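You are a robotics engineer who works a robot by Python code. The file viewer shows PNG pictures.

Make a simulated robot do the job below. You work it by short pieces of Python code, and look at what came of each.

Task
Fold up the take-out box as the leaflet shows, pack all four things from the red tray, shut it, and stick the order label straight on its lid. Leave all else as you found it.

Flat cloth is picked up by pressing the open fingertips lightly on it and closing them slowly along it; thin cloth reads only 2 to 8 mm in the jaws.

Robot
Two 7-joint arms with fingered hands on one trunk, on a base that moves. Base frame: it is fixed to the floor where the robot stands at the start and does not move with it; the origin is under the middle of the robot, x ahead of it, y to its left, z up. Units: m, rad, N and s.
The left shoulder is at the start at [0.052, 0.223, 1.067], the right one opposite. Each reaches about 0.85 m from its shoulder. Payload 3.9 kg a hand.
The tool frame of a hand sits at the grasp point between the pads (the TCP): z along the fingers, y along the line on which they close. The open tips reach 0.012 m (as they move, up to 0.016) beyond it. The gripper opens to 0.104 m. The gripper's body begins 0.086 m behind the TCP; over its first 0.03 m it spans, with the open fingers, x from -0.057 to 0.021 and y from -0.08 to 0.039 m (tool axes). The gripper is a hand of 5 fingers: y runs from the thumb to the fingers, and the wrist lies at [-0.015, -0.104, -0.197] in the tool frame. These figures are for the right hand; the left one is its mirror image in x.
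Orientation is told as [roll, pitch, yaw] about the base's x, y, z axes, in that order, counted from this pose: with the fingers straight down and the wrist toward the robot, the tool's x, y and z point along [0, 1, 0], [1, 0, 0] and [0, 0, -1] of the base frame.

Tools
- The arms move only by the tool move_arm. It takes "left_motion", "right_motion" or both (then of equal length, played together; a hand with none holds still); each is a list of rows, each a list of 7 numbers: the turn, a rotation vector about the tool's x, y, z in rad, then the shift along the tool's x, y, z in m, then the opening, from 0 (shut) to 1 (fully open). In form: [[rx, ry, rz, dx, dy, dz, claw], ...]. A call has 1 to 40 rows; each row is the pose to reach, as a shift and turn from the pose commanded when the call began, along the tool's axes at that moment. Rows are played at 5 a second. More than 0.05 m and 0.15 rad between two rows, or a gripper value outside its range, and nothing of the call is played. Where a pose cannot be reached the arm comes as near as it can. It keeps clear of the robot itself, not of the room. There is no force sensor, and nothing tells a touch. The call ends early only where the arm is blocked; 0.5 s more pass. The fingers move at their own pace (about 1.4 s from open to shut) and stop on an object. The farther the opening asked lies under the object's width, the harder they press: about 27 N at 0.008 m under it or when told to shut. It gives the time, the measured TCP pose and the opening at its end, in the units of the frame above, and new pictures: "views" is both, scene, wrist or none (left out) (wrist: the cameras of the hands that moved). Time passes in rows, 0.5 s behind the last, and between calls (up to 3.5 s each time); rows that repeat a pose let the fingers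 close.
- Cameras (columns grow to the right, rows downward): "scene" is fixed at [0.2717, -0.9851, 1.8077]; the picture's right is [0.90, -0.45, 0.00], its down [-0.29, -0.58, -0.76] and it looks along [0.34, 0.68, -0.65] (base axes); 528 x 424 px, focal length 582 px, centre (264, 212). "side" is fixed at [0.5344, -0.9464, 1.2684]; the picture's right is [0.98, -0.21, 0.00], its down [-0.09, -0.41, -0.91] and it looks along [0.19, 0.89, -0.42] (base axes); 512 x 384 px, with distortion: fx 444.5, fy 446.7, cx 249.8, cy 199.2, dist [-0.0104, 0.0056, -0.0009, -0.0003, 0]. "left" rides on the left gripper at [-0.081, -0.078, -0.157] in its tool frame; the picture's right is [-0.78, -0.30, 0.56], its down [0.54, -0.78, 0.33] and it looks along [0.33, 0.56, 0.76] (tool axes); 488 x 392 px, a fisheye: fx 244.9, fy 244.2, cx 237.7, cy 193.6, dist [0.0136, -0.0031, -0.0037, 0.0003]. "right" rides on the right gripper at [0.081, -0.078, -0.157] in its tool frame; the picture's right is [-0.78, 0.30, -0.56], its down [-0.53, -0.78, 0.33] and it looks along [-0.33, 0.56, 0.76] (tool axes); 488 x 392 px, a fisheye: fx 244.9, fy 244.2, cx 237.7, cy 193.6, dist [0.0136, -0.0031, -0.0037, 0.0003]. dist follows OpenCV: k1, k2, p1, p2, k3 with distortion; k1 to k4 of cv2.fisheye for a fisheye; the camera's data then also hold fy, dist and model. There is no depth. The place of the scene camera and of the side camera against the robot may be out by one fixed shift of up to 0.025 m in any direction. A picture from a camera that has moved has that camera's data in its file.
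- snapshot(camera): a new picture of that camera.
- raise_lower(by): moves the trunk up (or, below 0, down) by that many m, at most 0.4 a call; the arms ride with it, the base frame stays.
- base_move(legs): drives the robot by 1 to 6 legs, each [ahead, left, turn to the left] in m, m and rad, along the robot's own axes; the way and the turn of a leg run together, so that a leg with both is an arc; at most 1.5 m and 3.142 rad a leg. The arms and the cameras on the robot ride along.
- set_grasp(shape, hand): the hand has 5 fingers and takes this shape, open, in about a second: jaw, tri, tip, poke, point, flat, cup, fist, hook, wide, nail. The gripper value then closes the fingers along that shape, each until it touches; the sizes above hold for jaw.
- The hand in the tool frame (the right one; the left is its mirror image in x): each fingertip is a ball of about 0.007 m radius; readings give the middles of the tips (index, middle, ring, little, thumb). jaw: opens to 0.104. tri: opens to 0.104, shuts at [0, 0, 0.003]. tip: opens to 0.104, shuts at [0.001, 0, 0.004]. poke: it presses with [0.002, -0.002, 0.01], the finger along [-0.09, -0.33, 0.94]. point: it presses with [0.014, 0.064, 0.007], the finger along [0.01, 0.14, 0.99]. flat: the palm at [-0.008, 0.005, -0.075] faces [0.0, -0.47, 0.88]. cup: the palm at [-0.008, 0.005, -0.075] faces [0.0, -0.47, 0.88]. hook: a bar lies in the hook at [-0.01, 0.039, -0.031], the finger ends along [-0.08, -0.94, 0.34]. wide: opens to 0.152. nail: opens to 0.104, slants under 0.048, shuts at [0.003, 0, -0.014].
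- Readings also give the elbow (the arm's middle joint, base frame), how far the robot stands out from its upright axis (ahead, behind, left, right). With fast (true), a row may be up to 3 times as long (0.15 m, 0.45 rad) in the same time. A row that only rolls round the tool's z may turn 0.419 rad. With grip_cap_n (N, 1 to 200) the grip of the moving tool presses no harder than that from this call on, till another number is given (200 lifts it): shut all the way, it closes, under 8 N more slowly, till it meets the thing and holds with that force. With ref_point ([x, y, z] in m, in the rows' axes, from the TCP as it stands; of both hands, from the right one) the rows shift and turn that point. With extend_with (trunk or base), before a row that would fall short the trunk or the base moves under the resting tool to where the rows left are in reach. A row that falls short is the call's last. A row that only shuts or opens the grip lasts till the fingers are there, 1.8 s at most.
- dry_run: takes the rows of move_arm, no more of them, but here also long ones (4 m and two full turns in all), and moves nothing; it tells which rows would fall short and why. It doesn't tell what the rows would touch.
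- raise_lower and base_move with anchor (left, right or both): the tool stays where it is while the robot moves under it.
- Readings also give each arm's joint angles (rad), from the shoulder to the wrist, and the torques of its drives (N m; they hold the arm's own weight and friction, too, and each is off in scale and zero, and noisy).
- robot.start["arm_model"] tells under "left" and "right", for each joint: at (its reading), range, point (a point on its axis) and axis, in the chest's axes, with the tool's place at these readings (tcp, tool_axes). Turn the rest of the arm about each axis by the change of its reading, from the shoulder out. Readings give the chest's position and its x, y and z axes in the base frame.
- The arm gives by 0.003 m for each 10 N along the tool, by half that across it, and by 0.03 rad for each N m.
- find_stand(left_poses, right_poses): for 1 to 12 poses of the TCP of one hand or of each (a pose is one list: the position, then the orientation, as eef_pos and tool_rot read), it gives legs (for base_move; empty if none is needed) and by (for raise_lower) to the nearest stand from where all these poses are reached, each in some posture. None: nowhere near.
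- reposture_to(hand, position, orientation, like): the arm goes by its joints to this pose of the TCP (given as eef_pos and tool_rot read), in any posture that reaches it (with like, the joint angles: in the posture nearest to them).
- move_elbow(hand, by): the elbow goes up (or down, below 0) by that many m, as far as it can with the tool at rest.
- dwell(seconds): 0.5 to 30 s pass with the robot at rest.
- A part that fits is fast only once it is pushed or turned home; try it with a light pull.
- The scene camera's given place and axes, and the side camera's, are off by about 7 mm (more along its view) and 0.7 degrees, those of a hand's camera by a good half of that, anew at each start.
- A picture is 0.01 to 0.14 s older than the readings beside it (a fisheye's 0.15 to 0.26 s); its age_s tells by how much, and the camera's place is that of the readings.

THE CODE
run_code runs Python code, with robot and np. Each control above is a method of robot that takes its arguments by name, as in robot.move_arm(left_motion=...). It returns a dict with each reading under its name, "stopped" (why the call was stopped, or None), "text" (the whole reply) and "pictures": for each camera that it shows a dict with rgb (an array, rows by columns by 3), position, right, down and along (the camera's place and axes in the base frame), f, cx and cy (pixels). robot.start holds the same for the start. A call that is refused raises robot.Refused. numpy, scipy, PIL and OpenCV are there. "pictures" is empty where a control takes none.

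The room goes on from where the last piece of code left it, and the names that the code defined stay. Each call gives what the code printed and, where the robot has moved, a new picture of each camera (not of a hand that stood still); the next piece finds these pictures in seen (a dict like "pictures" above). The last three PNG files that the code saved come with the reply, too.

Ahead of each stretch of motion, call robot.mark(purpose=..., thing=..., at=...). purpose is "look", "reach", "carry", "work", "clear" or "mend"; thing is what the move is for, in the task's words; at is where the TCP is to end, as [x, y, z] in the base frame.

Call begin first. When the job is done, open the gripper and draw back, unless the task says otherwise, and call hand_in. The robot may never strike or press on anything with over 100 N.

Request:
begin()

```text
The code runs in /workdir/runs/start0.
time: 0.0
left_eef_pos: [0.3346, 0.5179, 1.0081]
left_tool_rot: [-0.003, 0.0, 0.001]
left_width: 0.1036
left_shape: jaw
left_fingertips: [[-0.0061, 0.0585, 0.0032], [0.0113, 0.0598, 0.0036], [0.0281, 0.0596, -0.0003], [0.043, 0.0575, -0.0194], [-0.0006, -0.0592, 0.0018]]
left_joint angles: [0.068, 1.187, 0.995, 1.972, 1.388, -1.89, 0.077]
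left_joint torques: [4.28, 14.16, 4.35, 1.34, -0.21, 0.57, -0.27]
left_elbow: [0.0545, 0.5317, 0.9576]
right_eef_pos: [0.4367, 0.0117, 1.0797]
right_tool_rot: [-0.002, 0.001, 0.0]
right_width: 0.1035
right_shape: jaw
right_fingertips: [[0.0064, 0.0585, 0.0029], [-0.0113, 0.0589, 0.0036], [-0.0282, 0.0597, -0.0001], [-0.0435, 0.0575, -0.0194], [0.0004, -0.0591, 0.002]]
right_joint angles: [2.025, 0.257, -1.194, 1.847, -1.824, 1.923, -1.658]
right_joint torques: [12.6, 1.44, 5.71, -2.71, -0.98, -0.03, -0.01]
right_elbow: [0.3539, -0.2887, 1.1709]
trunk travel left (down, up): [-0.19, 0.202]
robot x, y, heading: [0.0011, 0.0009, 0.002]
stands out: [0.513, 0.419, 0.6, 0.35]
chest position: [0.0126, 0.0027, 1.0723]
chest axes: [[0.9893, -0.0003, -0.146], [0.0, 1.0, -0.0022], [0.146, 0.0021, 0.9893]]
at 0 s; pictures: scene, right, left, side
```

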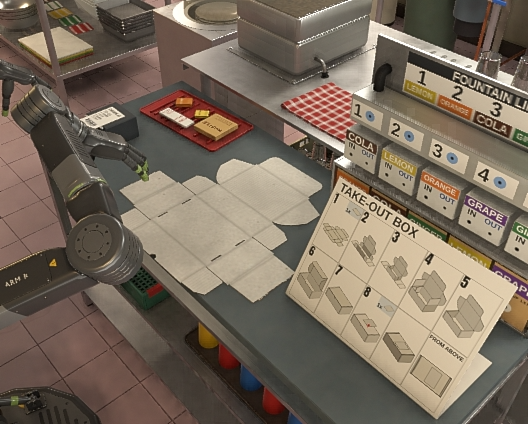

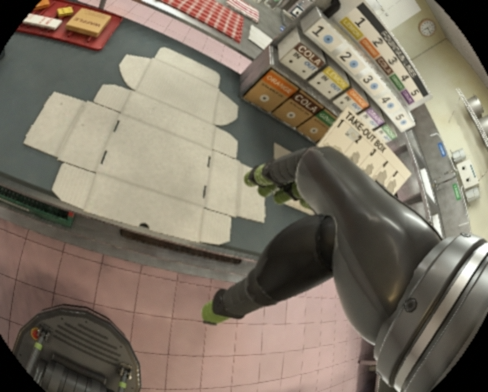

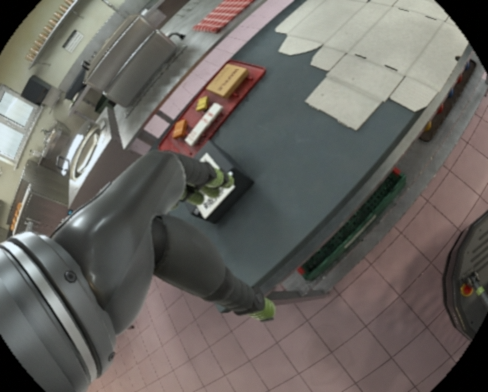

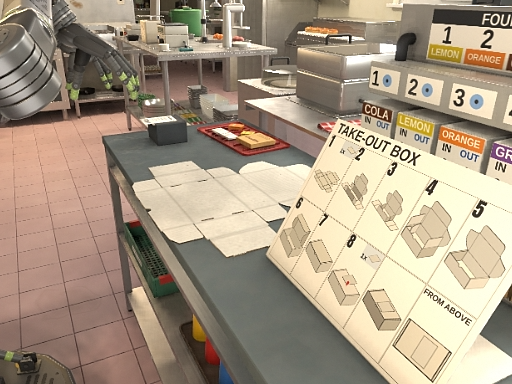

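```python
import numpy as np, cv2
from PIL import Image
print(robot.start.keys())
P=robot.start['pictures']
for k,v in P.items():
    print(k,{a:(b if a!='rgb' else b.shape) for a,b in v.items()})
def up(img,box,s,name):
    x0,y0,x1,y1=box
    im=cv2.resize(img[y0:y1,x0:x1],None,fx=s,fy=s,interpolation=cv2.INTER_CUBIC)
    Image.fromarray(im).save(name)
up(P['side']['rgb'],(260,110,512,384),4,'a.png')
up(P['scene']['rgb'],(280,170,528,424),4,'b.png')
up(P['scene']['rgb'],(80,80,340,320),4,'c.png')
print(robot.start['arm_model'])
print([m for m in dir(robot) if not m.startswith('_')])
```

```text
dict_keys(['stopped', 'text', 'time', 'left_eef_pos', 'left_tool_rot', 'left_width', 'left_shape', 'left_fingertips', 'left_joint angles', 'left_joint torques', 'left_elbow', 'right_eef_pos', 'right_tool_rot', 'right_width', 'right_shape', 'right_fingertips', 'right_joint angles', 'right_joint torques', 'right_elbow', 'trunk travel left (down, up)', 'robot x, y, heading', 'stands out', 'chest position', 'chest axes', 'pictures', 'arm_model'])
scene {'position': array([ 0.2717, -0.9851,  1.8077]), 'right': array([ 0.8951, -0.4458,  0.    ]), 'down': array([-0.2896, -0.5814, -0.7603]), 'along': array([ 0.339 ,  0.6806, -0.6496]), 'f': 582.5, 'cx': 264.0, 'cy': 212.0, 'age_s': 0.052, 'rgb': (424, 528, 3)}
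right {'position': array([0.3586, 0.094 , 1.2366]), 'right': array([ 0.2967, -0.7762,  0.5563]), 'down': array([-0.7773, -0.5347, -0.3317]), 'along': array([ 0.5549, -0.3339, -0.762 ]), 'f': 244.9, 'cx': 237.7, 'cy': 193.6, 'fy': 244.2, 'dist': array([ 0.0136, -0.0031, -0.0037,  0.0003]), 'model': 'fisheye', 'age_s': 0.243, 'rgb': (392, 488, 3)}
left {'position': array([0.2568, 0.4364, 1.1652]), 'right': array([-0.2965, -0.7765, -0.556 ]), 'down': array([-0.7773,  0.5345, -0.3319]), 'along': array([ 0.5549,  0.3338, -0.7621]), 'f': 244.9, 'cx': 237.7, 'cy': 193.6, 'fy': 244.2, 'dist': array([ 0.0136, -0.0031, -0.0037,  0.0003]), 'model': 'fisheye', 'age_s': 0.194, 'rgb': (392, 488, 3)}
side {'position': array([ 0.5344, -0.9464,  1.2684]), 'right': array([ 0.978 , -0.2085,  0.    ]), 'down': array([-0.0877, -0.4113, -0.9073]), 'along': array([ 0.1892,  0.8873, -0.4205]), 'f': 444.5, 'cx': 249.8, 'cy': 199.2, 'fy': 446.7, 'dist': array([-0.0104,  0.0056, -0.0009, -0.0003,  0.    ]), 'model': 'radial', 'age_s': 0.024, 'rgb': (384, 512, 3)}
{'left': {'at': [0.06789, 1.18647, 0.99466, 1.97257, 1.38789, -1.89037, 0.0761], 'range': [[-1.15192, 2.96706], [-0.40143, 2.56563], [-2.56563, 2.56563], [0.03491, 2.51327], [-2.86234, 2.86234], [-2.00713, 2.00713], [-3.00197, 3.00197]], 'point': [[0.039, 0.1512, 0.0008], [0.039, 0.2207, 0.001], [0.0415, 0.3119, -0.0356], [0.0571, 0.531, -0.1046], [0.1041, 0.5432, -0.0186], [0.1948, 0.5279, 0.1653], [0.234, 0.528, 0.1267]], 'axis': [[0.0003, -1.0, -0.0021], [0.9976, 0.0002, 0.0686], [-0.0254, -0.9279, 0.3721], [0.8713, -0.203, -0.4468], [-0.4411, 0.0749, -0.8943], [-0.053, -0.9969, -0.0573], [-0.7119, -0.0026, 0.7022]], 'slides': [False, False, False, False, False, False, False], 'tcp': [0.3269, 0.5135, -0.0146], 'tool_axes': [[-0.0005, 1.0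, 0.0032], [0.9893, 0.0, 0.1459], [0.1459, 0.0032, -0.9893]]}, 'right': {'at': [2.02511, 0.25621, -1.19381, 1.84621, -1.823, 1.92353, -1.65859], 'range': [[-1.15192, 2.96706], [-0.40143, 2.56563], [-2.56563, 2.56563], [0.03491, 2.51327], [-2.86234, 2.86234], [-2.00713, 2.00713], [-3.00197, 3.00197]], 'point': [[0.0391, -0.1558, 0.0002], [0.0391, -0.2254, 0.0], [0.1245, -0.2503, 0.0418], [0.3248, -0.2906, 0.1479], [0.3235, -0.2003, 0.1879], [0.2848, -0.0083, 0.2505], [0.3239, -0.0081, 0.2118]], 'axis': [[0.0003, -1.0, -0.0021], [0.4396, 0.0021, -0.8982], [0.869, -0.254, 0.4247], [-0.4924, -0.358, 0.7933], [-0.1886, 0.9337, 0.3043], [-0.6999, 0.0895, -0.7086], [0.7116, 0.0027, -0.7026]], 'slides': [False, False, False, False, False, False, False], 'tcp': [0.4168, 0.0074, 0.0706], 'tool_axes': [[-0.0007, 1.0, 0.0032], [0.9894, 0.0002, 0.1455], [0.1455, 0.0032, -0.9894]]}}
['Refused', 'start']
at 0 s; pictures: a.png, b.png, c.png
```

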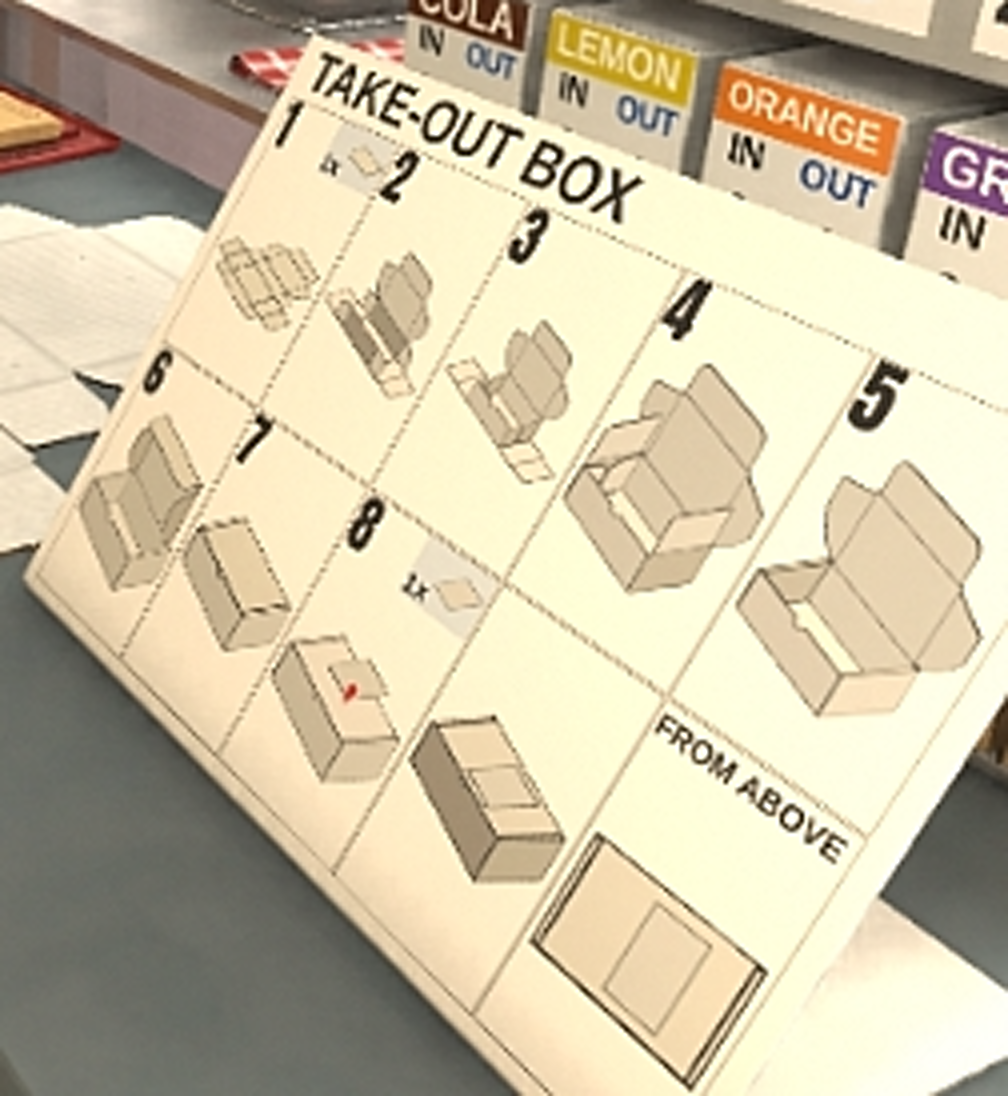

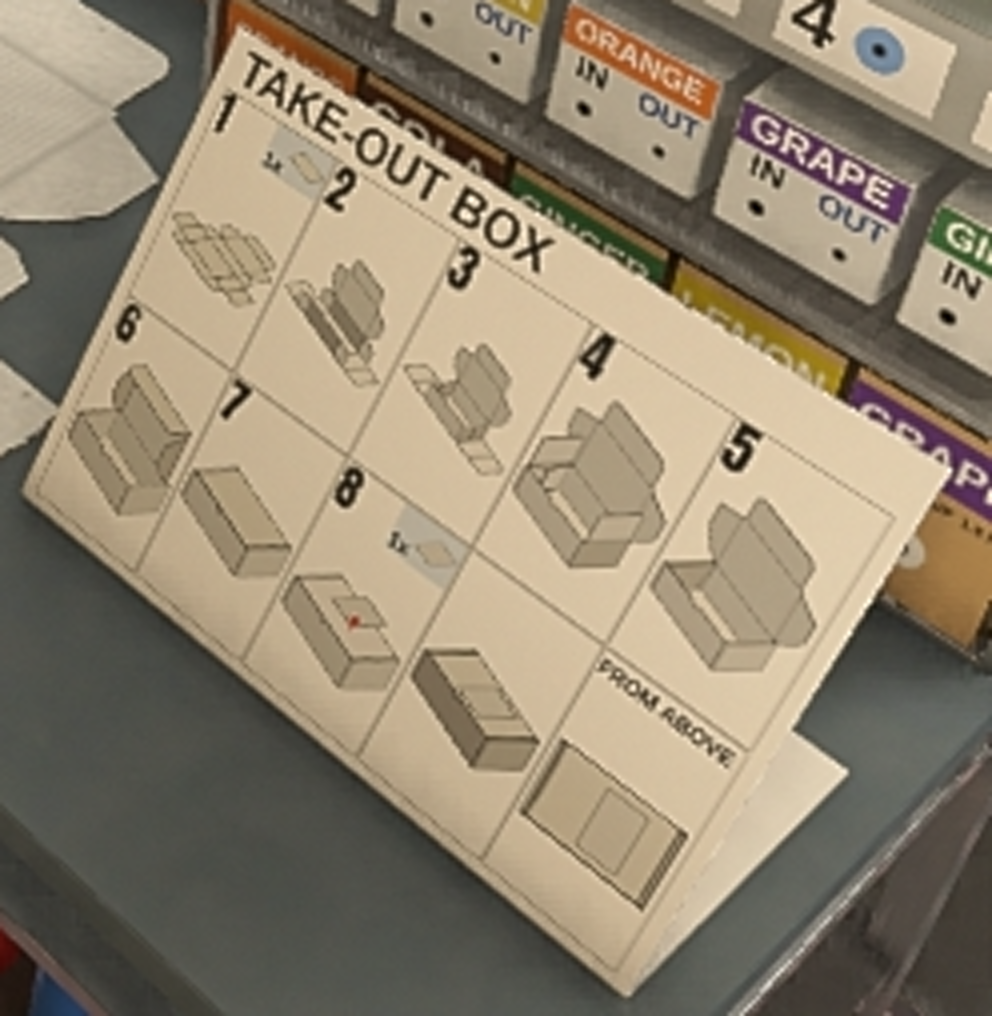

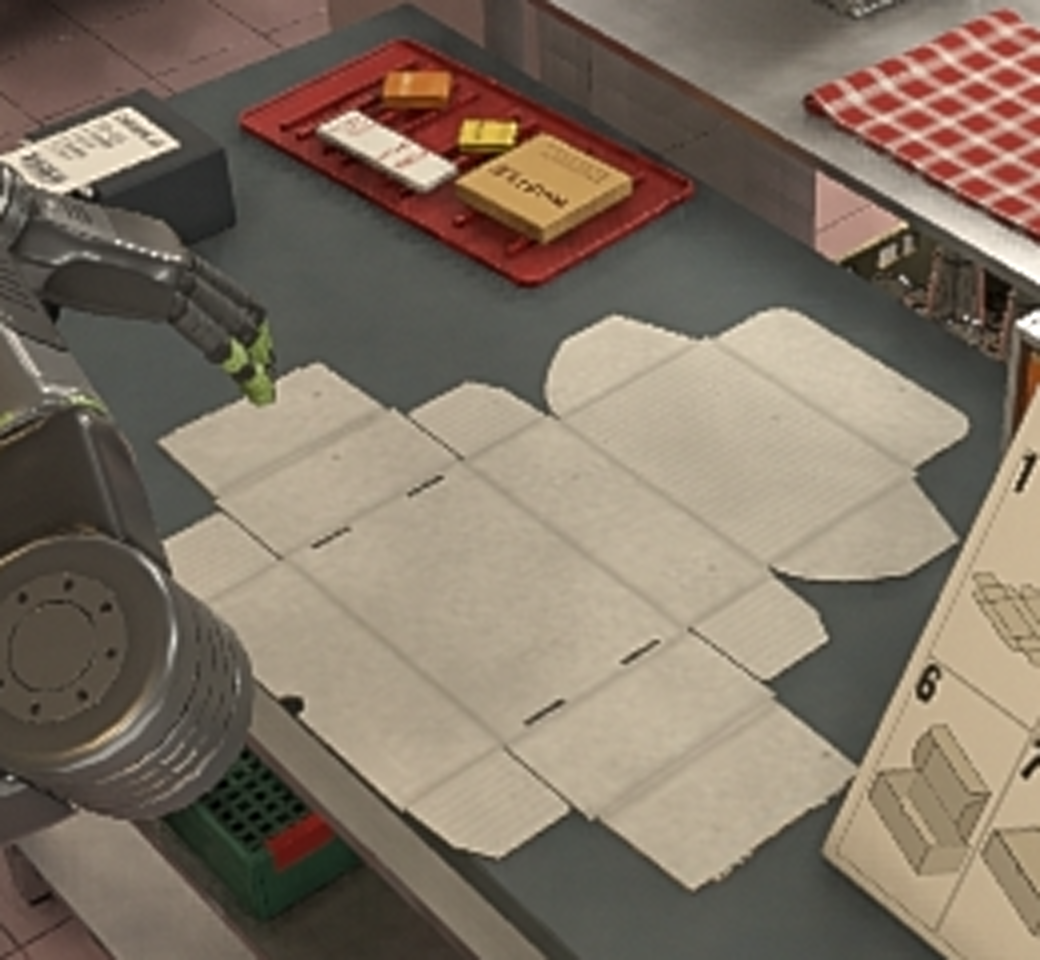

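```python
def snap(c):
    r=robot.snapshot(camera=c)
    return r['pictures'][c]
def avg(c,n=6):
    ps=[snap(c) for i in range(n)]
    p=dict(ps[-1]); p['rgb']=np.mean([q['rgb'].astype(float) for q in ps],0).round().astype(np.uint8); return p
A={c:avg(c) for c in ['scene','side','left','right']}
print(robot.snapshot(camera='scene')['text'])
def rect(img,pts,W,H,name):
    M=cv2.getPerspectiveTransform(np.float32(pts),np.float32([[0,0],[W,0],[W,H],[0,H]]))
    o=cv2.warpPerspective(img,M,(W,H),flags=cv2.INTER_LANCZOS4)
    Image.fromarray(o).save(name);return o
pts=np.array([[245,35],[950,470],[628,995],[22,490]])/4+[280,170]-0.375
o=rect(A['scene']['rgb'],pts,1500,1000,'a.png')
up(A['side']['rgb'],(300,160,440,260),9,'b.png')
up(A['side']['rgb'],(390,190,512,300),9,'c.png')
```

```text
taken
at 0 s; pictures: a.png, b.png, c.png
```

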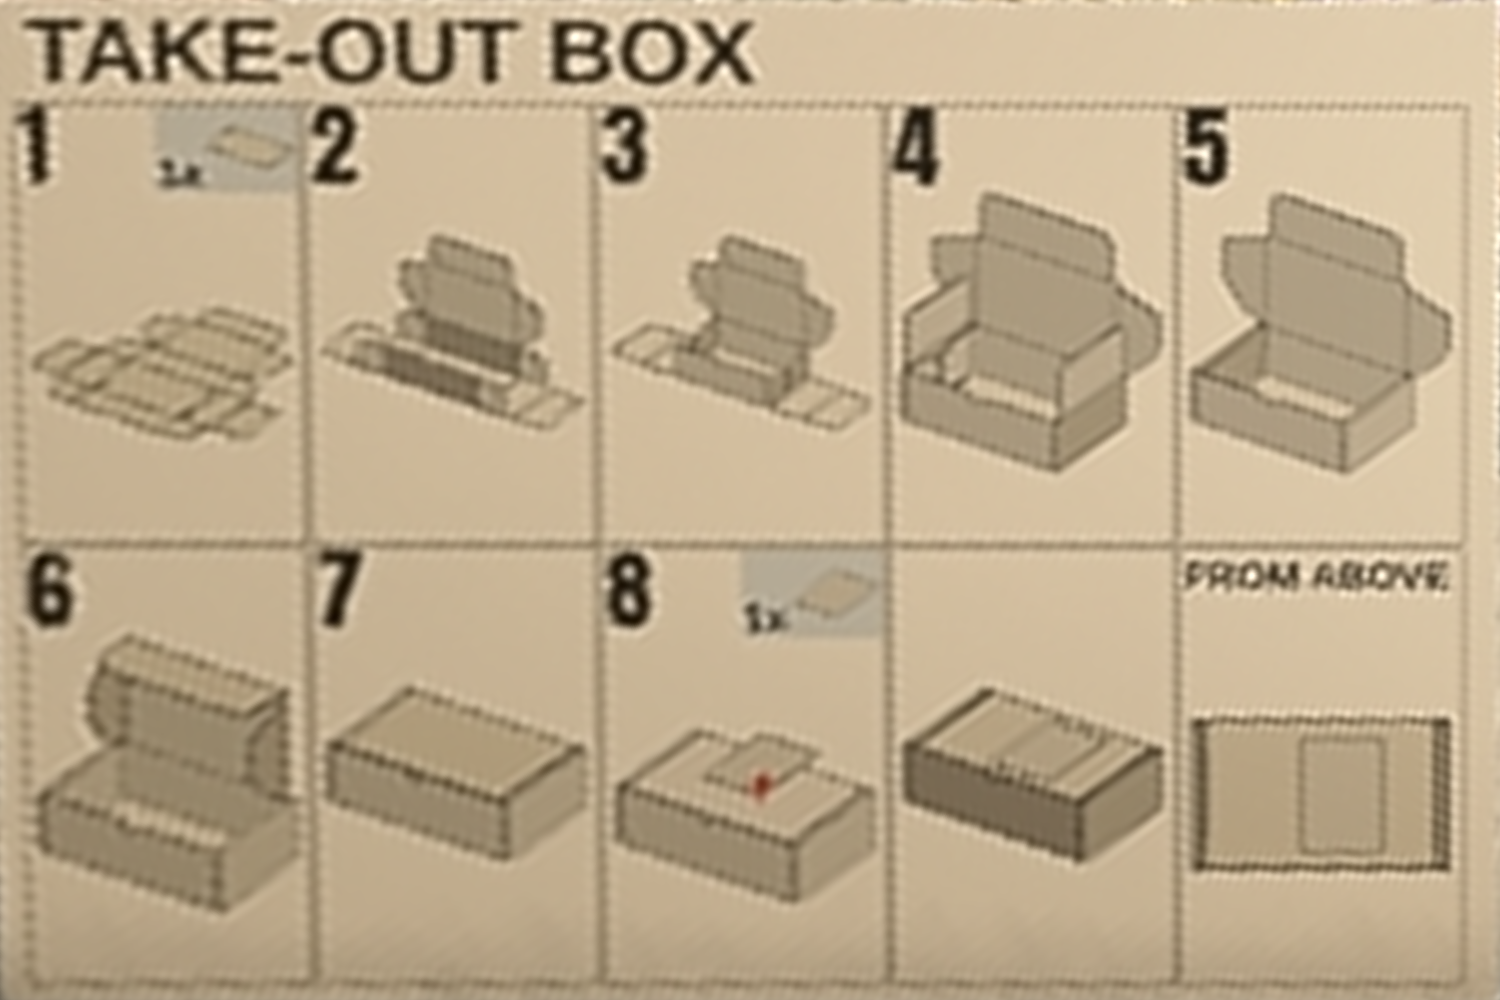

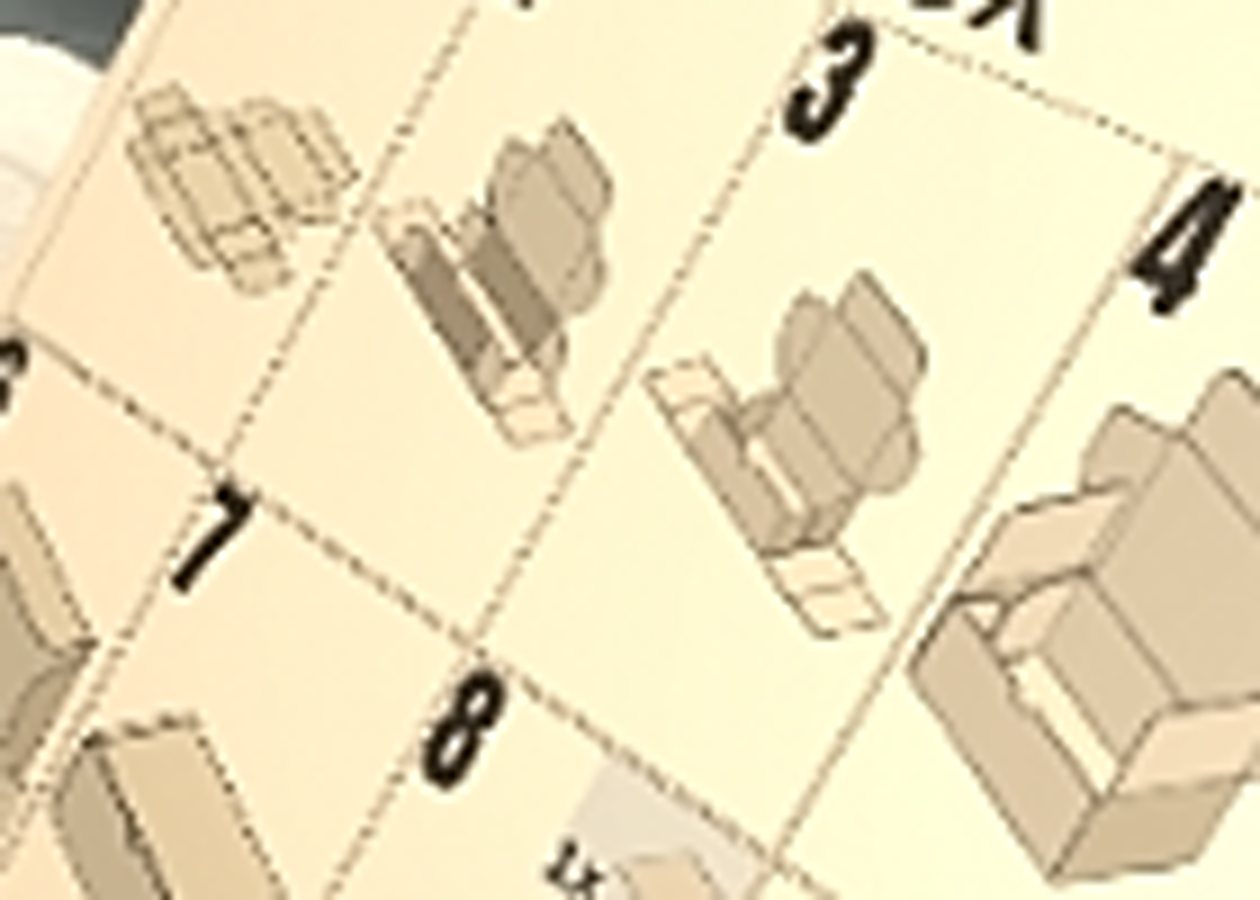

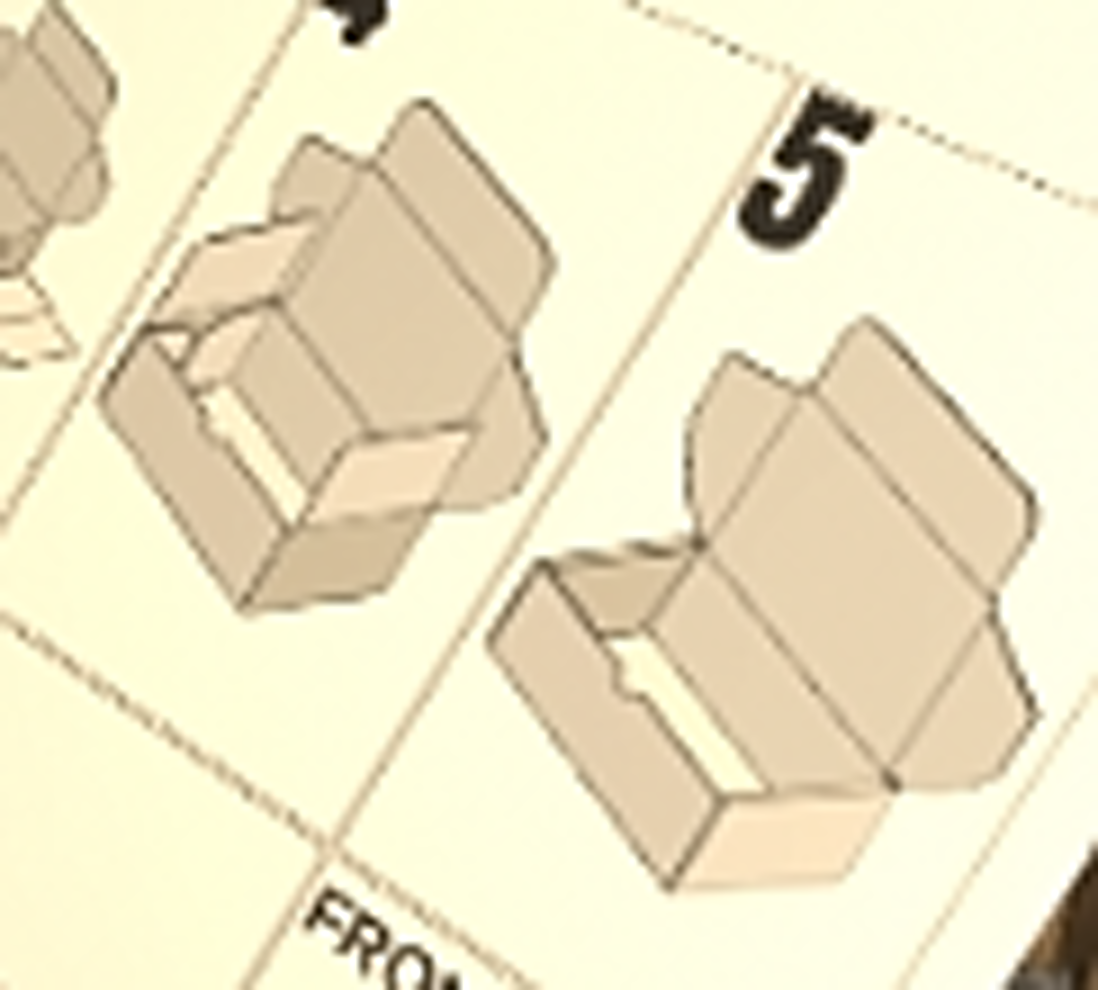

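```python
from scipy.spatial.transform import Rotation as Rot
from scipy.optimize import least_squares
def camR(p): return np.array([p['right'],p['down'],p['along']])
def proj(p,X):
    X=np.asarray(X,float); c=(X-p['position'])@camR(p).T
    x,y,z=c[...,0],c[...,1],c[...,2]
    fy=p.get('fy',p['f'])
    if p.get('model')=='fisheye':
        r=np.hypot(x,y)+1e-12; th=np.arctan2(r,z); k=p['dist']
        td=th*(1+k[0]*th**2+k[1]*th**4+k[2]*th**6+k[3]*th**8)
        u,v=td*x/r,td*y/r
    else:
        u,v=x/z,y/z
        if p.get('model')=='radial':
            k1,k2,p1,p2,k3=p['dist']; r2=u*u+v*v; g=1+k1*r2+k2*r2**2+k3*r2**3
            u,v=u*g+2*p1*u*v+p2*(r2+2*u*u), v*g+p1*(r2+2*v*v)+2*p2*u*v
    return np.stack([u*p['f']+p['cx'],v*fy+p['cy']],-1)
def ray(p,uv):
    fy=p.get('fy',p['f'])
    u=(uv[0]-p['cx'])/p['f']; v=(uv[1]-p['cy'])/fy
    if p.get('model')=='fisheye':
        td=np.hypot(u,v)+1e-12; th=td;k=p['dist']
        for i in range(20): th=td/(1+k[0]*th**2+k[1]*th**4+k[2]*th**6+k[3]*th**8)
        c=np.array([np.sin(th)*u/td,np.sin(th)*v/td,np.cos(th)])
    else:
        if p.get('model')=='radial':
            u,v=cv2.undistortPoints(np.array([[[u,v]]],float),np.eye(3),np.array(p['dist']))[0,0]
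        c=np.array([u,v,1.]);c/=np.linalg.norm(c)
    d=c@camR(p); return d/np.linalg.norm(d)
def onz(p,uv,z):
    d=ray(p,uv); return p['position']+d*(z-p['position'][2])/d[2]
def tri(obs):
    M=np.zeros((3,3));b=np.zeros(3)
    for p,uv in obs:
        d=ray(p,uv);Q=np.eye(3)-np.outer(d,d);M+=Q;b+=Q@p['position']
    X=np.linalg.solve(M,b)
    return X,[np.round(proj(p,X)-uv,1) for p,uv in obs]
def ortho(p,z,xr,yr,res=0.0006,grid=0.05):
    xs=np.arange(xr[1],xr[0],-res);ys=np.arange(yr[1],yr[0],-res)
    Y,X=np.meshgrid(ys,xs); uv=proj(p,np.stack([X,Y,X*0+z],-1)).astype(np.float32)
    o=cv2.remap(p['rgb'],uv[...,0],uv[...,1],cv2.INTER_CUBIC)
    if grid:
        for x in np.arange(np.ceil(xr[0]/grid)*grid,xr[1],grid):
            r=int(round((xr[1]-x)/res)); cv2.line(o,(0,r),(12,r),(0,255,255),1); cv2.putText(o,'%.2f'%x,(14,r+4),0,0.45,(0,255,255),1)
            for y in np.arange(np.ceil(yr[0]/grid)*grid,yr[1],grid):
                c=int(round((yr[1]-y)/res)); cv2.drawMarker(o,(c,r),(255,0,255),0,5,1)
        for y in np.arange(np.ceil(yr[0]/grid)*grid,yr[1],grid):
            c=int(round((yr[1]-y)/res)); cv2.putText(o,'%.2f'%y,(c-16,14),0,0.45,(0,255,255),1)
    return o
def save(o,n): Image.fromarray(o).save(n)
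def crop(p,box,s,name=None,tick=10):
    x0,y0,x1,y1=box
    im=cv2.resize(p['rgb'][y0:y1,x0:x1],None,fx=s,fy=s,interpolation=cv2.INTER_CUBIC)
    for x in range((x0//tick+1)*tick,x1,tick):
        c=int((x-x0+.5)*s); cv2.line(im,(c,0),(c,6),(0,255,255),1)
        if x%(2*tick)==0: cv2.putText(im,str(x),(c-12,18),0,0.4,(0,255,255),1)
    for y in range((y0//tick+1)*tick,y1,tick):
        c=int((y-y0+.5)*s); cv2.line(im,(0,c),(6,c),(0,255,255),1)
        if y%(2*tick)==0: cv2.putText(im,str(y),(8,c+4),0,0.4,(0,255,255),1)
    if name: save(im,name)
    return im
crop(A['right'],(10,30,290,260),5,'a.png')
crop(A['left'],(260,0,488,160),5,'b.png')
crop(A['side'],(110,100,330,270),6,'c.png')
```

```text
at 0 s; pictures: a.png, b.png, c.png
```

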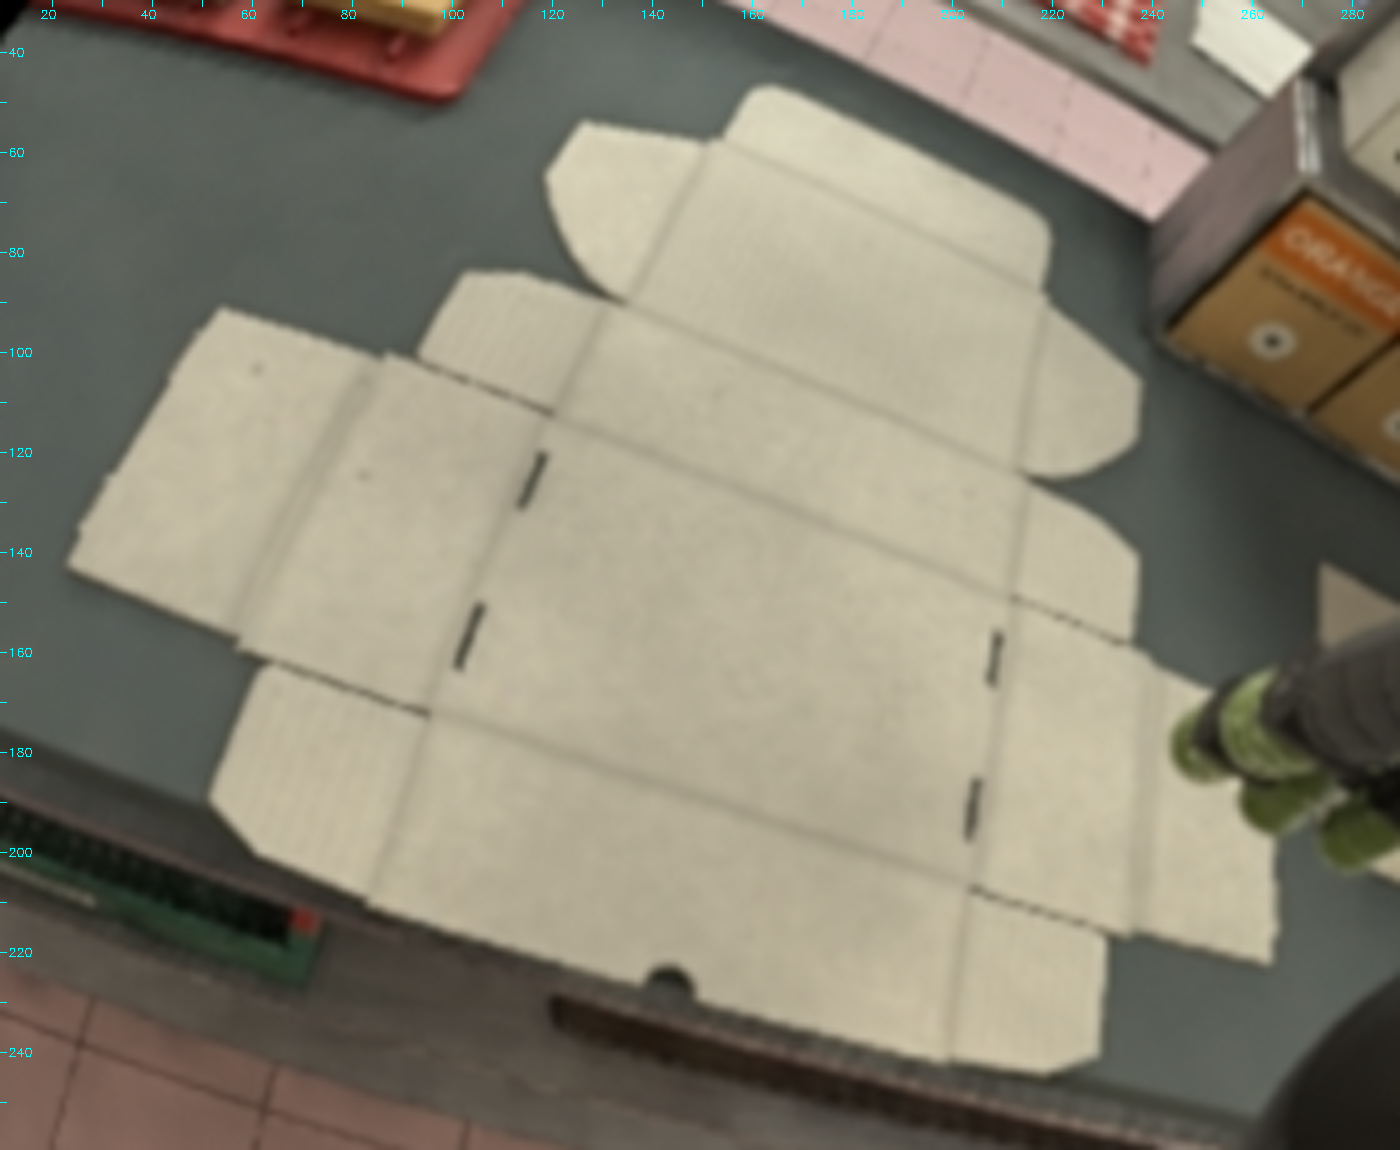

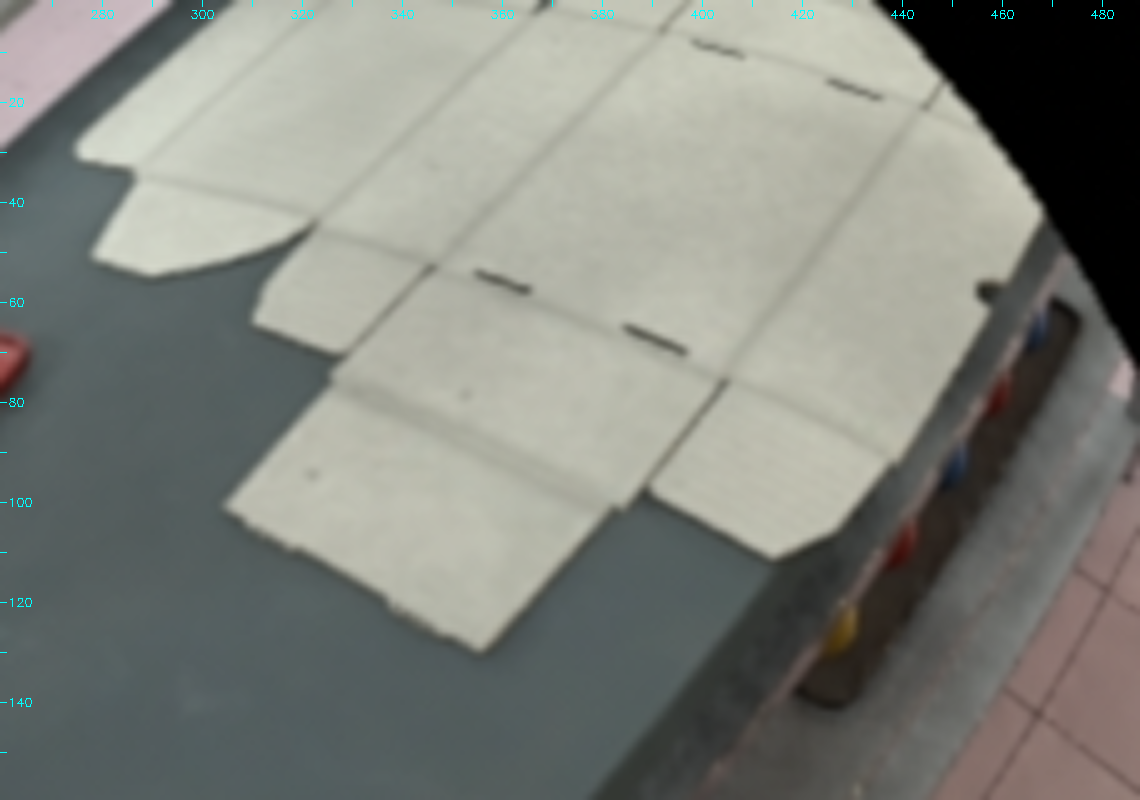

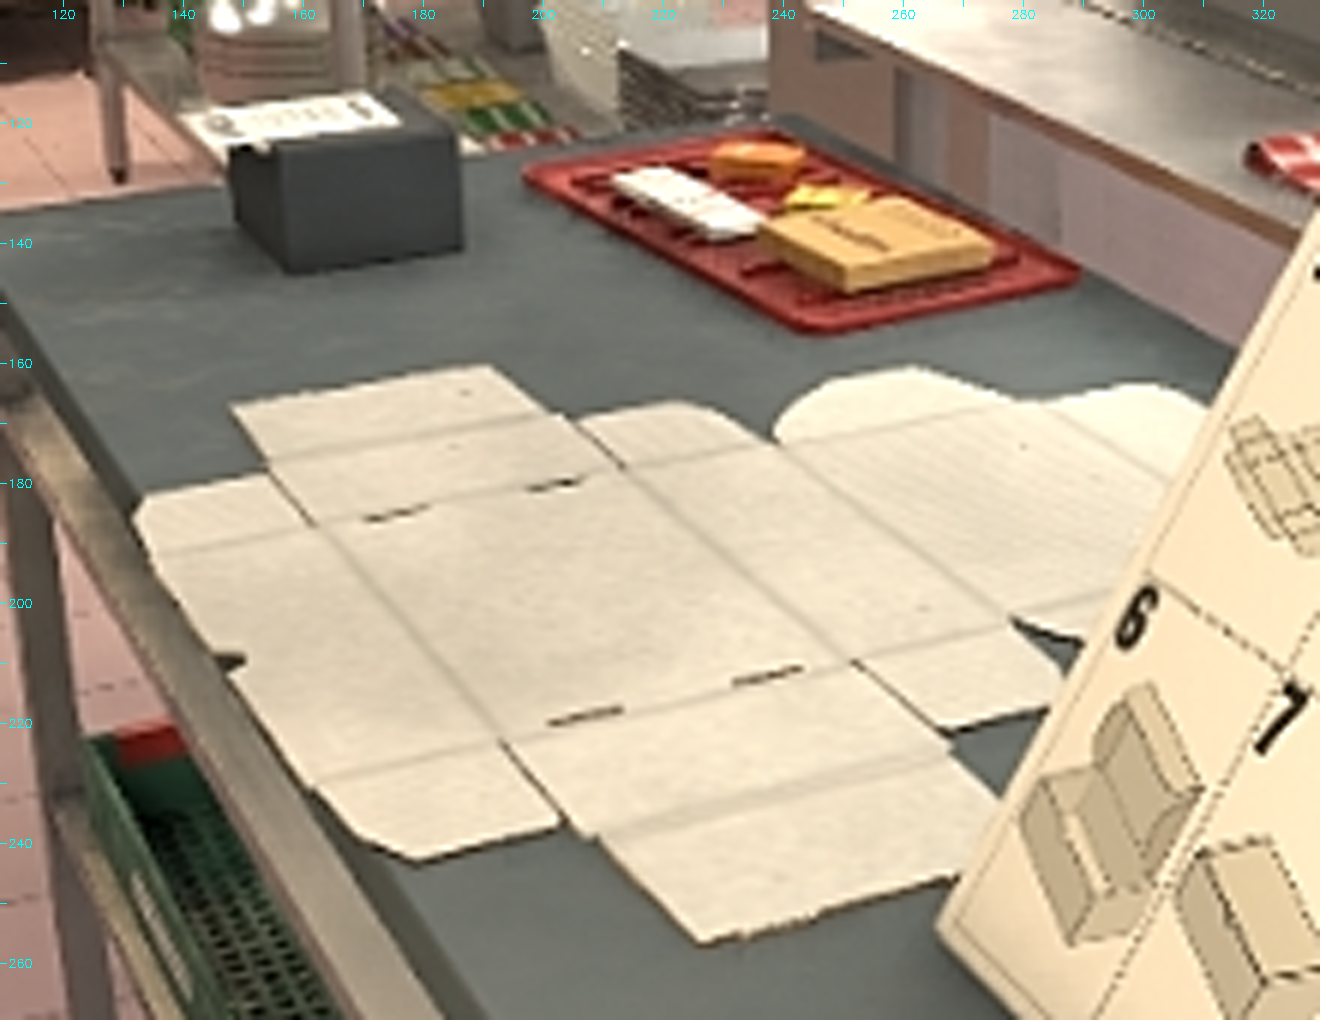

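```python
def c2(px,box,s): return np.array([(px[0])/s+box[0]-.5,(px[1])/s+box[1]-.5])
R_=lambda x,y:c2((x+.5,y+.5),(10,30),5); L_=lambda x,y:c2((x+.5,y+.5),(260,0),5); D_=lambda x,y:c2((x+.5,y+.5),(110,100),6); S_=lambda x,y:c2((x+.5,y+.5),(80,80),4)
feat={
'slotLB':dict(right=R_(533,481),left=L_(503,282),side=D_(554,485),scene=S_(425,486)),
'slotLF':dict(right=R_(470,636),left=L_(655,340),side=D_(396,513),scene=S_(331,538)),
'slotRB':dict(right=R_(995,659),left=L_(719,49),side=D_(768,675),scene=S_(640,652)),
'slotRF':dict(right=R_(972,810),left=L_(855,90),side=D_(586,716),scene=S_(545,712)),
'LtipF':dict(right=R_(66,567),left=L_(483,654),side=D_(229,406),scene=S_(157,440)),
'LtipB':dict(right=R_(220,307),left=L_(222,508),side=D_(490,365),scene=S_(322,363)),
'RtipF':dict(right=R_(1272,964),side=D_(700,943),scene=S_(694,891)),
'flapL':dict(right=R_(583,121),left=L_(90,259),side=D_(915,366),scene=S_(617,314)),
'flapR':dict(right=R_(1142,380),scene=S_(958,540)),
'earLF':dict(right=R_(208,797),left=L_(773,560)),
'earRF':dict(right=R_(1100,1056),side=D_(418,861),scene=S_(500,858)),
}
for k,f in feat.items():
    X,e=tri([(A[c],uv) for c,uv in f.items()]); 
    s=''
    if 'left' in f: s=tri([(A[c],f[c]) for c in ['left','right']])
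    print(k,X.round(4),e,s)
```

```text
slotLB [0.6412 0.2155 0.7926] [array([-2.3,  1.9]), array([1.4, 0.7]), array([-1.1, -1.1]), array([ 3.8, -1.2])] (array([0.64897706, 0.21476985, 0.79033509]), [array([-0.3, -0.2]), array([-0.1,  0.4])])
slotLF [0.5664 0.1935 0.7925] [array([-2.3,  1.9]), array([1.7, 0.9]), array([-1.1, -0.5]), array([ 4. , -1.6])] (array([0.57329005, 0.19252256, 0.79004691]), [array([-0.2, -0.1]), array([-0.1,  0.2])])
slotRB [0.7039 0.001  0.7915] [array([-2.3,  1.6]), array([1.4, 0.3]), array([-0.9, -1.2]), array([ 3.6, -1.4])] (array([ 0.71454658, -0.00337178,  0.7868212 ]), [array([-0.3, -0.2]), array([-0.1,  0.4])])
slotRF [ 0.6288 -0.021   0.7914] [array([-2.4,  1.6]), array([1.7, 0.5]), array([-0.5, -0.9]), array([ 3.5, -1.6])] (array([ 0.63840567, -0.02560137,  0.78633507]), [array([-0.1, -0.1]), array([-0. ,  0.1])])
LtipF [0.4912 0.3456 0.7938] [array([-1.7,  1.9]), array([1.1, 1.4]), array([-1.5, -0.5]), array([ 4.1, -1.2])] (array([0.49596377, 0.34542823, 0.79315767]), [array([-0.3, -0.2]), array([-0.1,  0.3])])
LtipB [0.6246 0.3846 0.7921] [array([-1.3,  1.9]), array([0.7, 0.9]), array([-1.6, -0.6]), array([ 3.6, -1.4])] (array([0.62855533, 0.38483232, 0.79294427]), [array([-0.4, -0.3]), array([-0.1,  0.5])])
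RtipF [ 0.6461 -0.1926  0.7923] [array([-1.5,  2.7]), array([-0.4, -1.3]), array([ 2.9, -1.3])] 
flapL [0.8427 0.3412 0.7922] [array([-1.9,  1.7]), array([ 0.2, -0.1]), array([-1.8, -1.1]), array([ 3.5, -0.6])] (array([0.85113955, 0.34151409, 0.78990164]), [array([-0.8, -0.5]), array([-0.3,  0.9])])
flapR [0.9292 0.0013 0.801 ] [array([-0.7,  1.9]), array([ 0.9, -2.1])] 
earLF [0.46   0.2369 0.7924] [array([-0. ,  0.1]), array([-0.1, -0.1])] (array([0.46003381, 0.23688946, 0.79237222]), [array([-0.1, -0.1]), array([-0. ,  0.1])])
earRF [ 0.557  -0.1212  0.7927] [array([-1.7,  2.8]), array([-0.6, -0.9]), array([ 3.2, -1.2])]
at 0 s; pictures: none, as the robot has not moved
```

```python
R0=np.array([[0,1,0],[1,0,0],[0,0,-1.]]).T
def toolR(rpy): return Rot.from_euler('xyz',rpy).as_matrix()@R0
def torpy(R): return Rot.from_matrix(R@R0.T).as_euler('xyz')
ST=dict(robot.start)
def tips(h,st=None):
    st=st or ST
    return np.array(st[h+'_eef_pos'])+np.array(st[h+'_fingertips'])@toolR(st[h+'_tool_rot']).T
def mark_img(p,box,s,pts,name=None,col=(255,0,0)):
    im=crop(p,box,s)
    for X in pts:
        uv=proj(p,X); c=((uv-box[:2]+.5)*s-.5).round().astype(int); cv2.drawMarker(im,tuple(int(a) for a in c),col,0,9,1)
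    if name: save(im,name)
    return im
T=np.vstack([tips('left'),tips('right')]); print(T.round(3))
for c in A: print(c,proj(A[c],T).round(1))
mark_img(A['scene'],(0,50,170,200),7,T,'a.png')
mark_img(A['side'],(50,20,170,120),9,T,'b.png')
i1=mark_img(A['right'],(180,140,330,340),5,T);i2=mark_img(A['left'],(160,140,310,340),5,T)
save(np.hstack([i2,i1]),'c.png')
```

```text
[[ 0.393  0.512  1.005]
 [ 0.394  0.529  1.004]
 [ 0.394  0.546  1.008]
 [ 0.392  0.561  1.027]
 [ 0.275  0.517  1.006]
 [ 0.495  0.018  1.077]
 [ 0.496  0.     1.076]
 [ 0.496 -0.016  1.08 ]
 [ 0.494 -0.032  1.099]
 [ 0.378  0.012  1.078]]
scene [[ 58.2 103.3]
 [ 57.4 100.4]
 [ 55.8  96.5]
 [ 52.3  88. ]
 [ 12.6 112. ]
 [147.3 168.4]
 [150.1 173.1]
 [152.8 175.9]
 [153.  172.7]
 [ 92.6 184.8]]
side [[107.3  86.3]
 [108.1  85.4]
 [108.3  83.2]
 [107.1  76.2]
 [ 67.5  87.1]
 [135.3  93.7]
 [135.3  95.8]
 [135.4  95.6]
 [133.   87.4]
 [ 75.7  96.4]]
left [[226.9 180. ]
 [212.7 189.4]
 [197.3 197.7]
 [172.7 201.4]
 [266.3 309.5]
 [456.1 -78.9]
 [460.6 -78.9]
 [463.7 -81.1]
 [465.1 -90.2]
 [524.1 -49.8]]
right [[ -89.1   66.1]
 [ -90.4   62. ]
 [ -92.6   57.1]
 [ -96.8   46.9]
 [-134.   128. ]
 [ 249.2  179.9]
 [ 263.2  190.2]
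 [ 278.8  197.7]
 [ 303.8  201.6]
 [ 210.5  309.5]]
at 0 s; pictures: a.png, b.png, c.png
```

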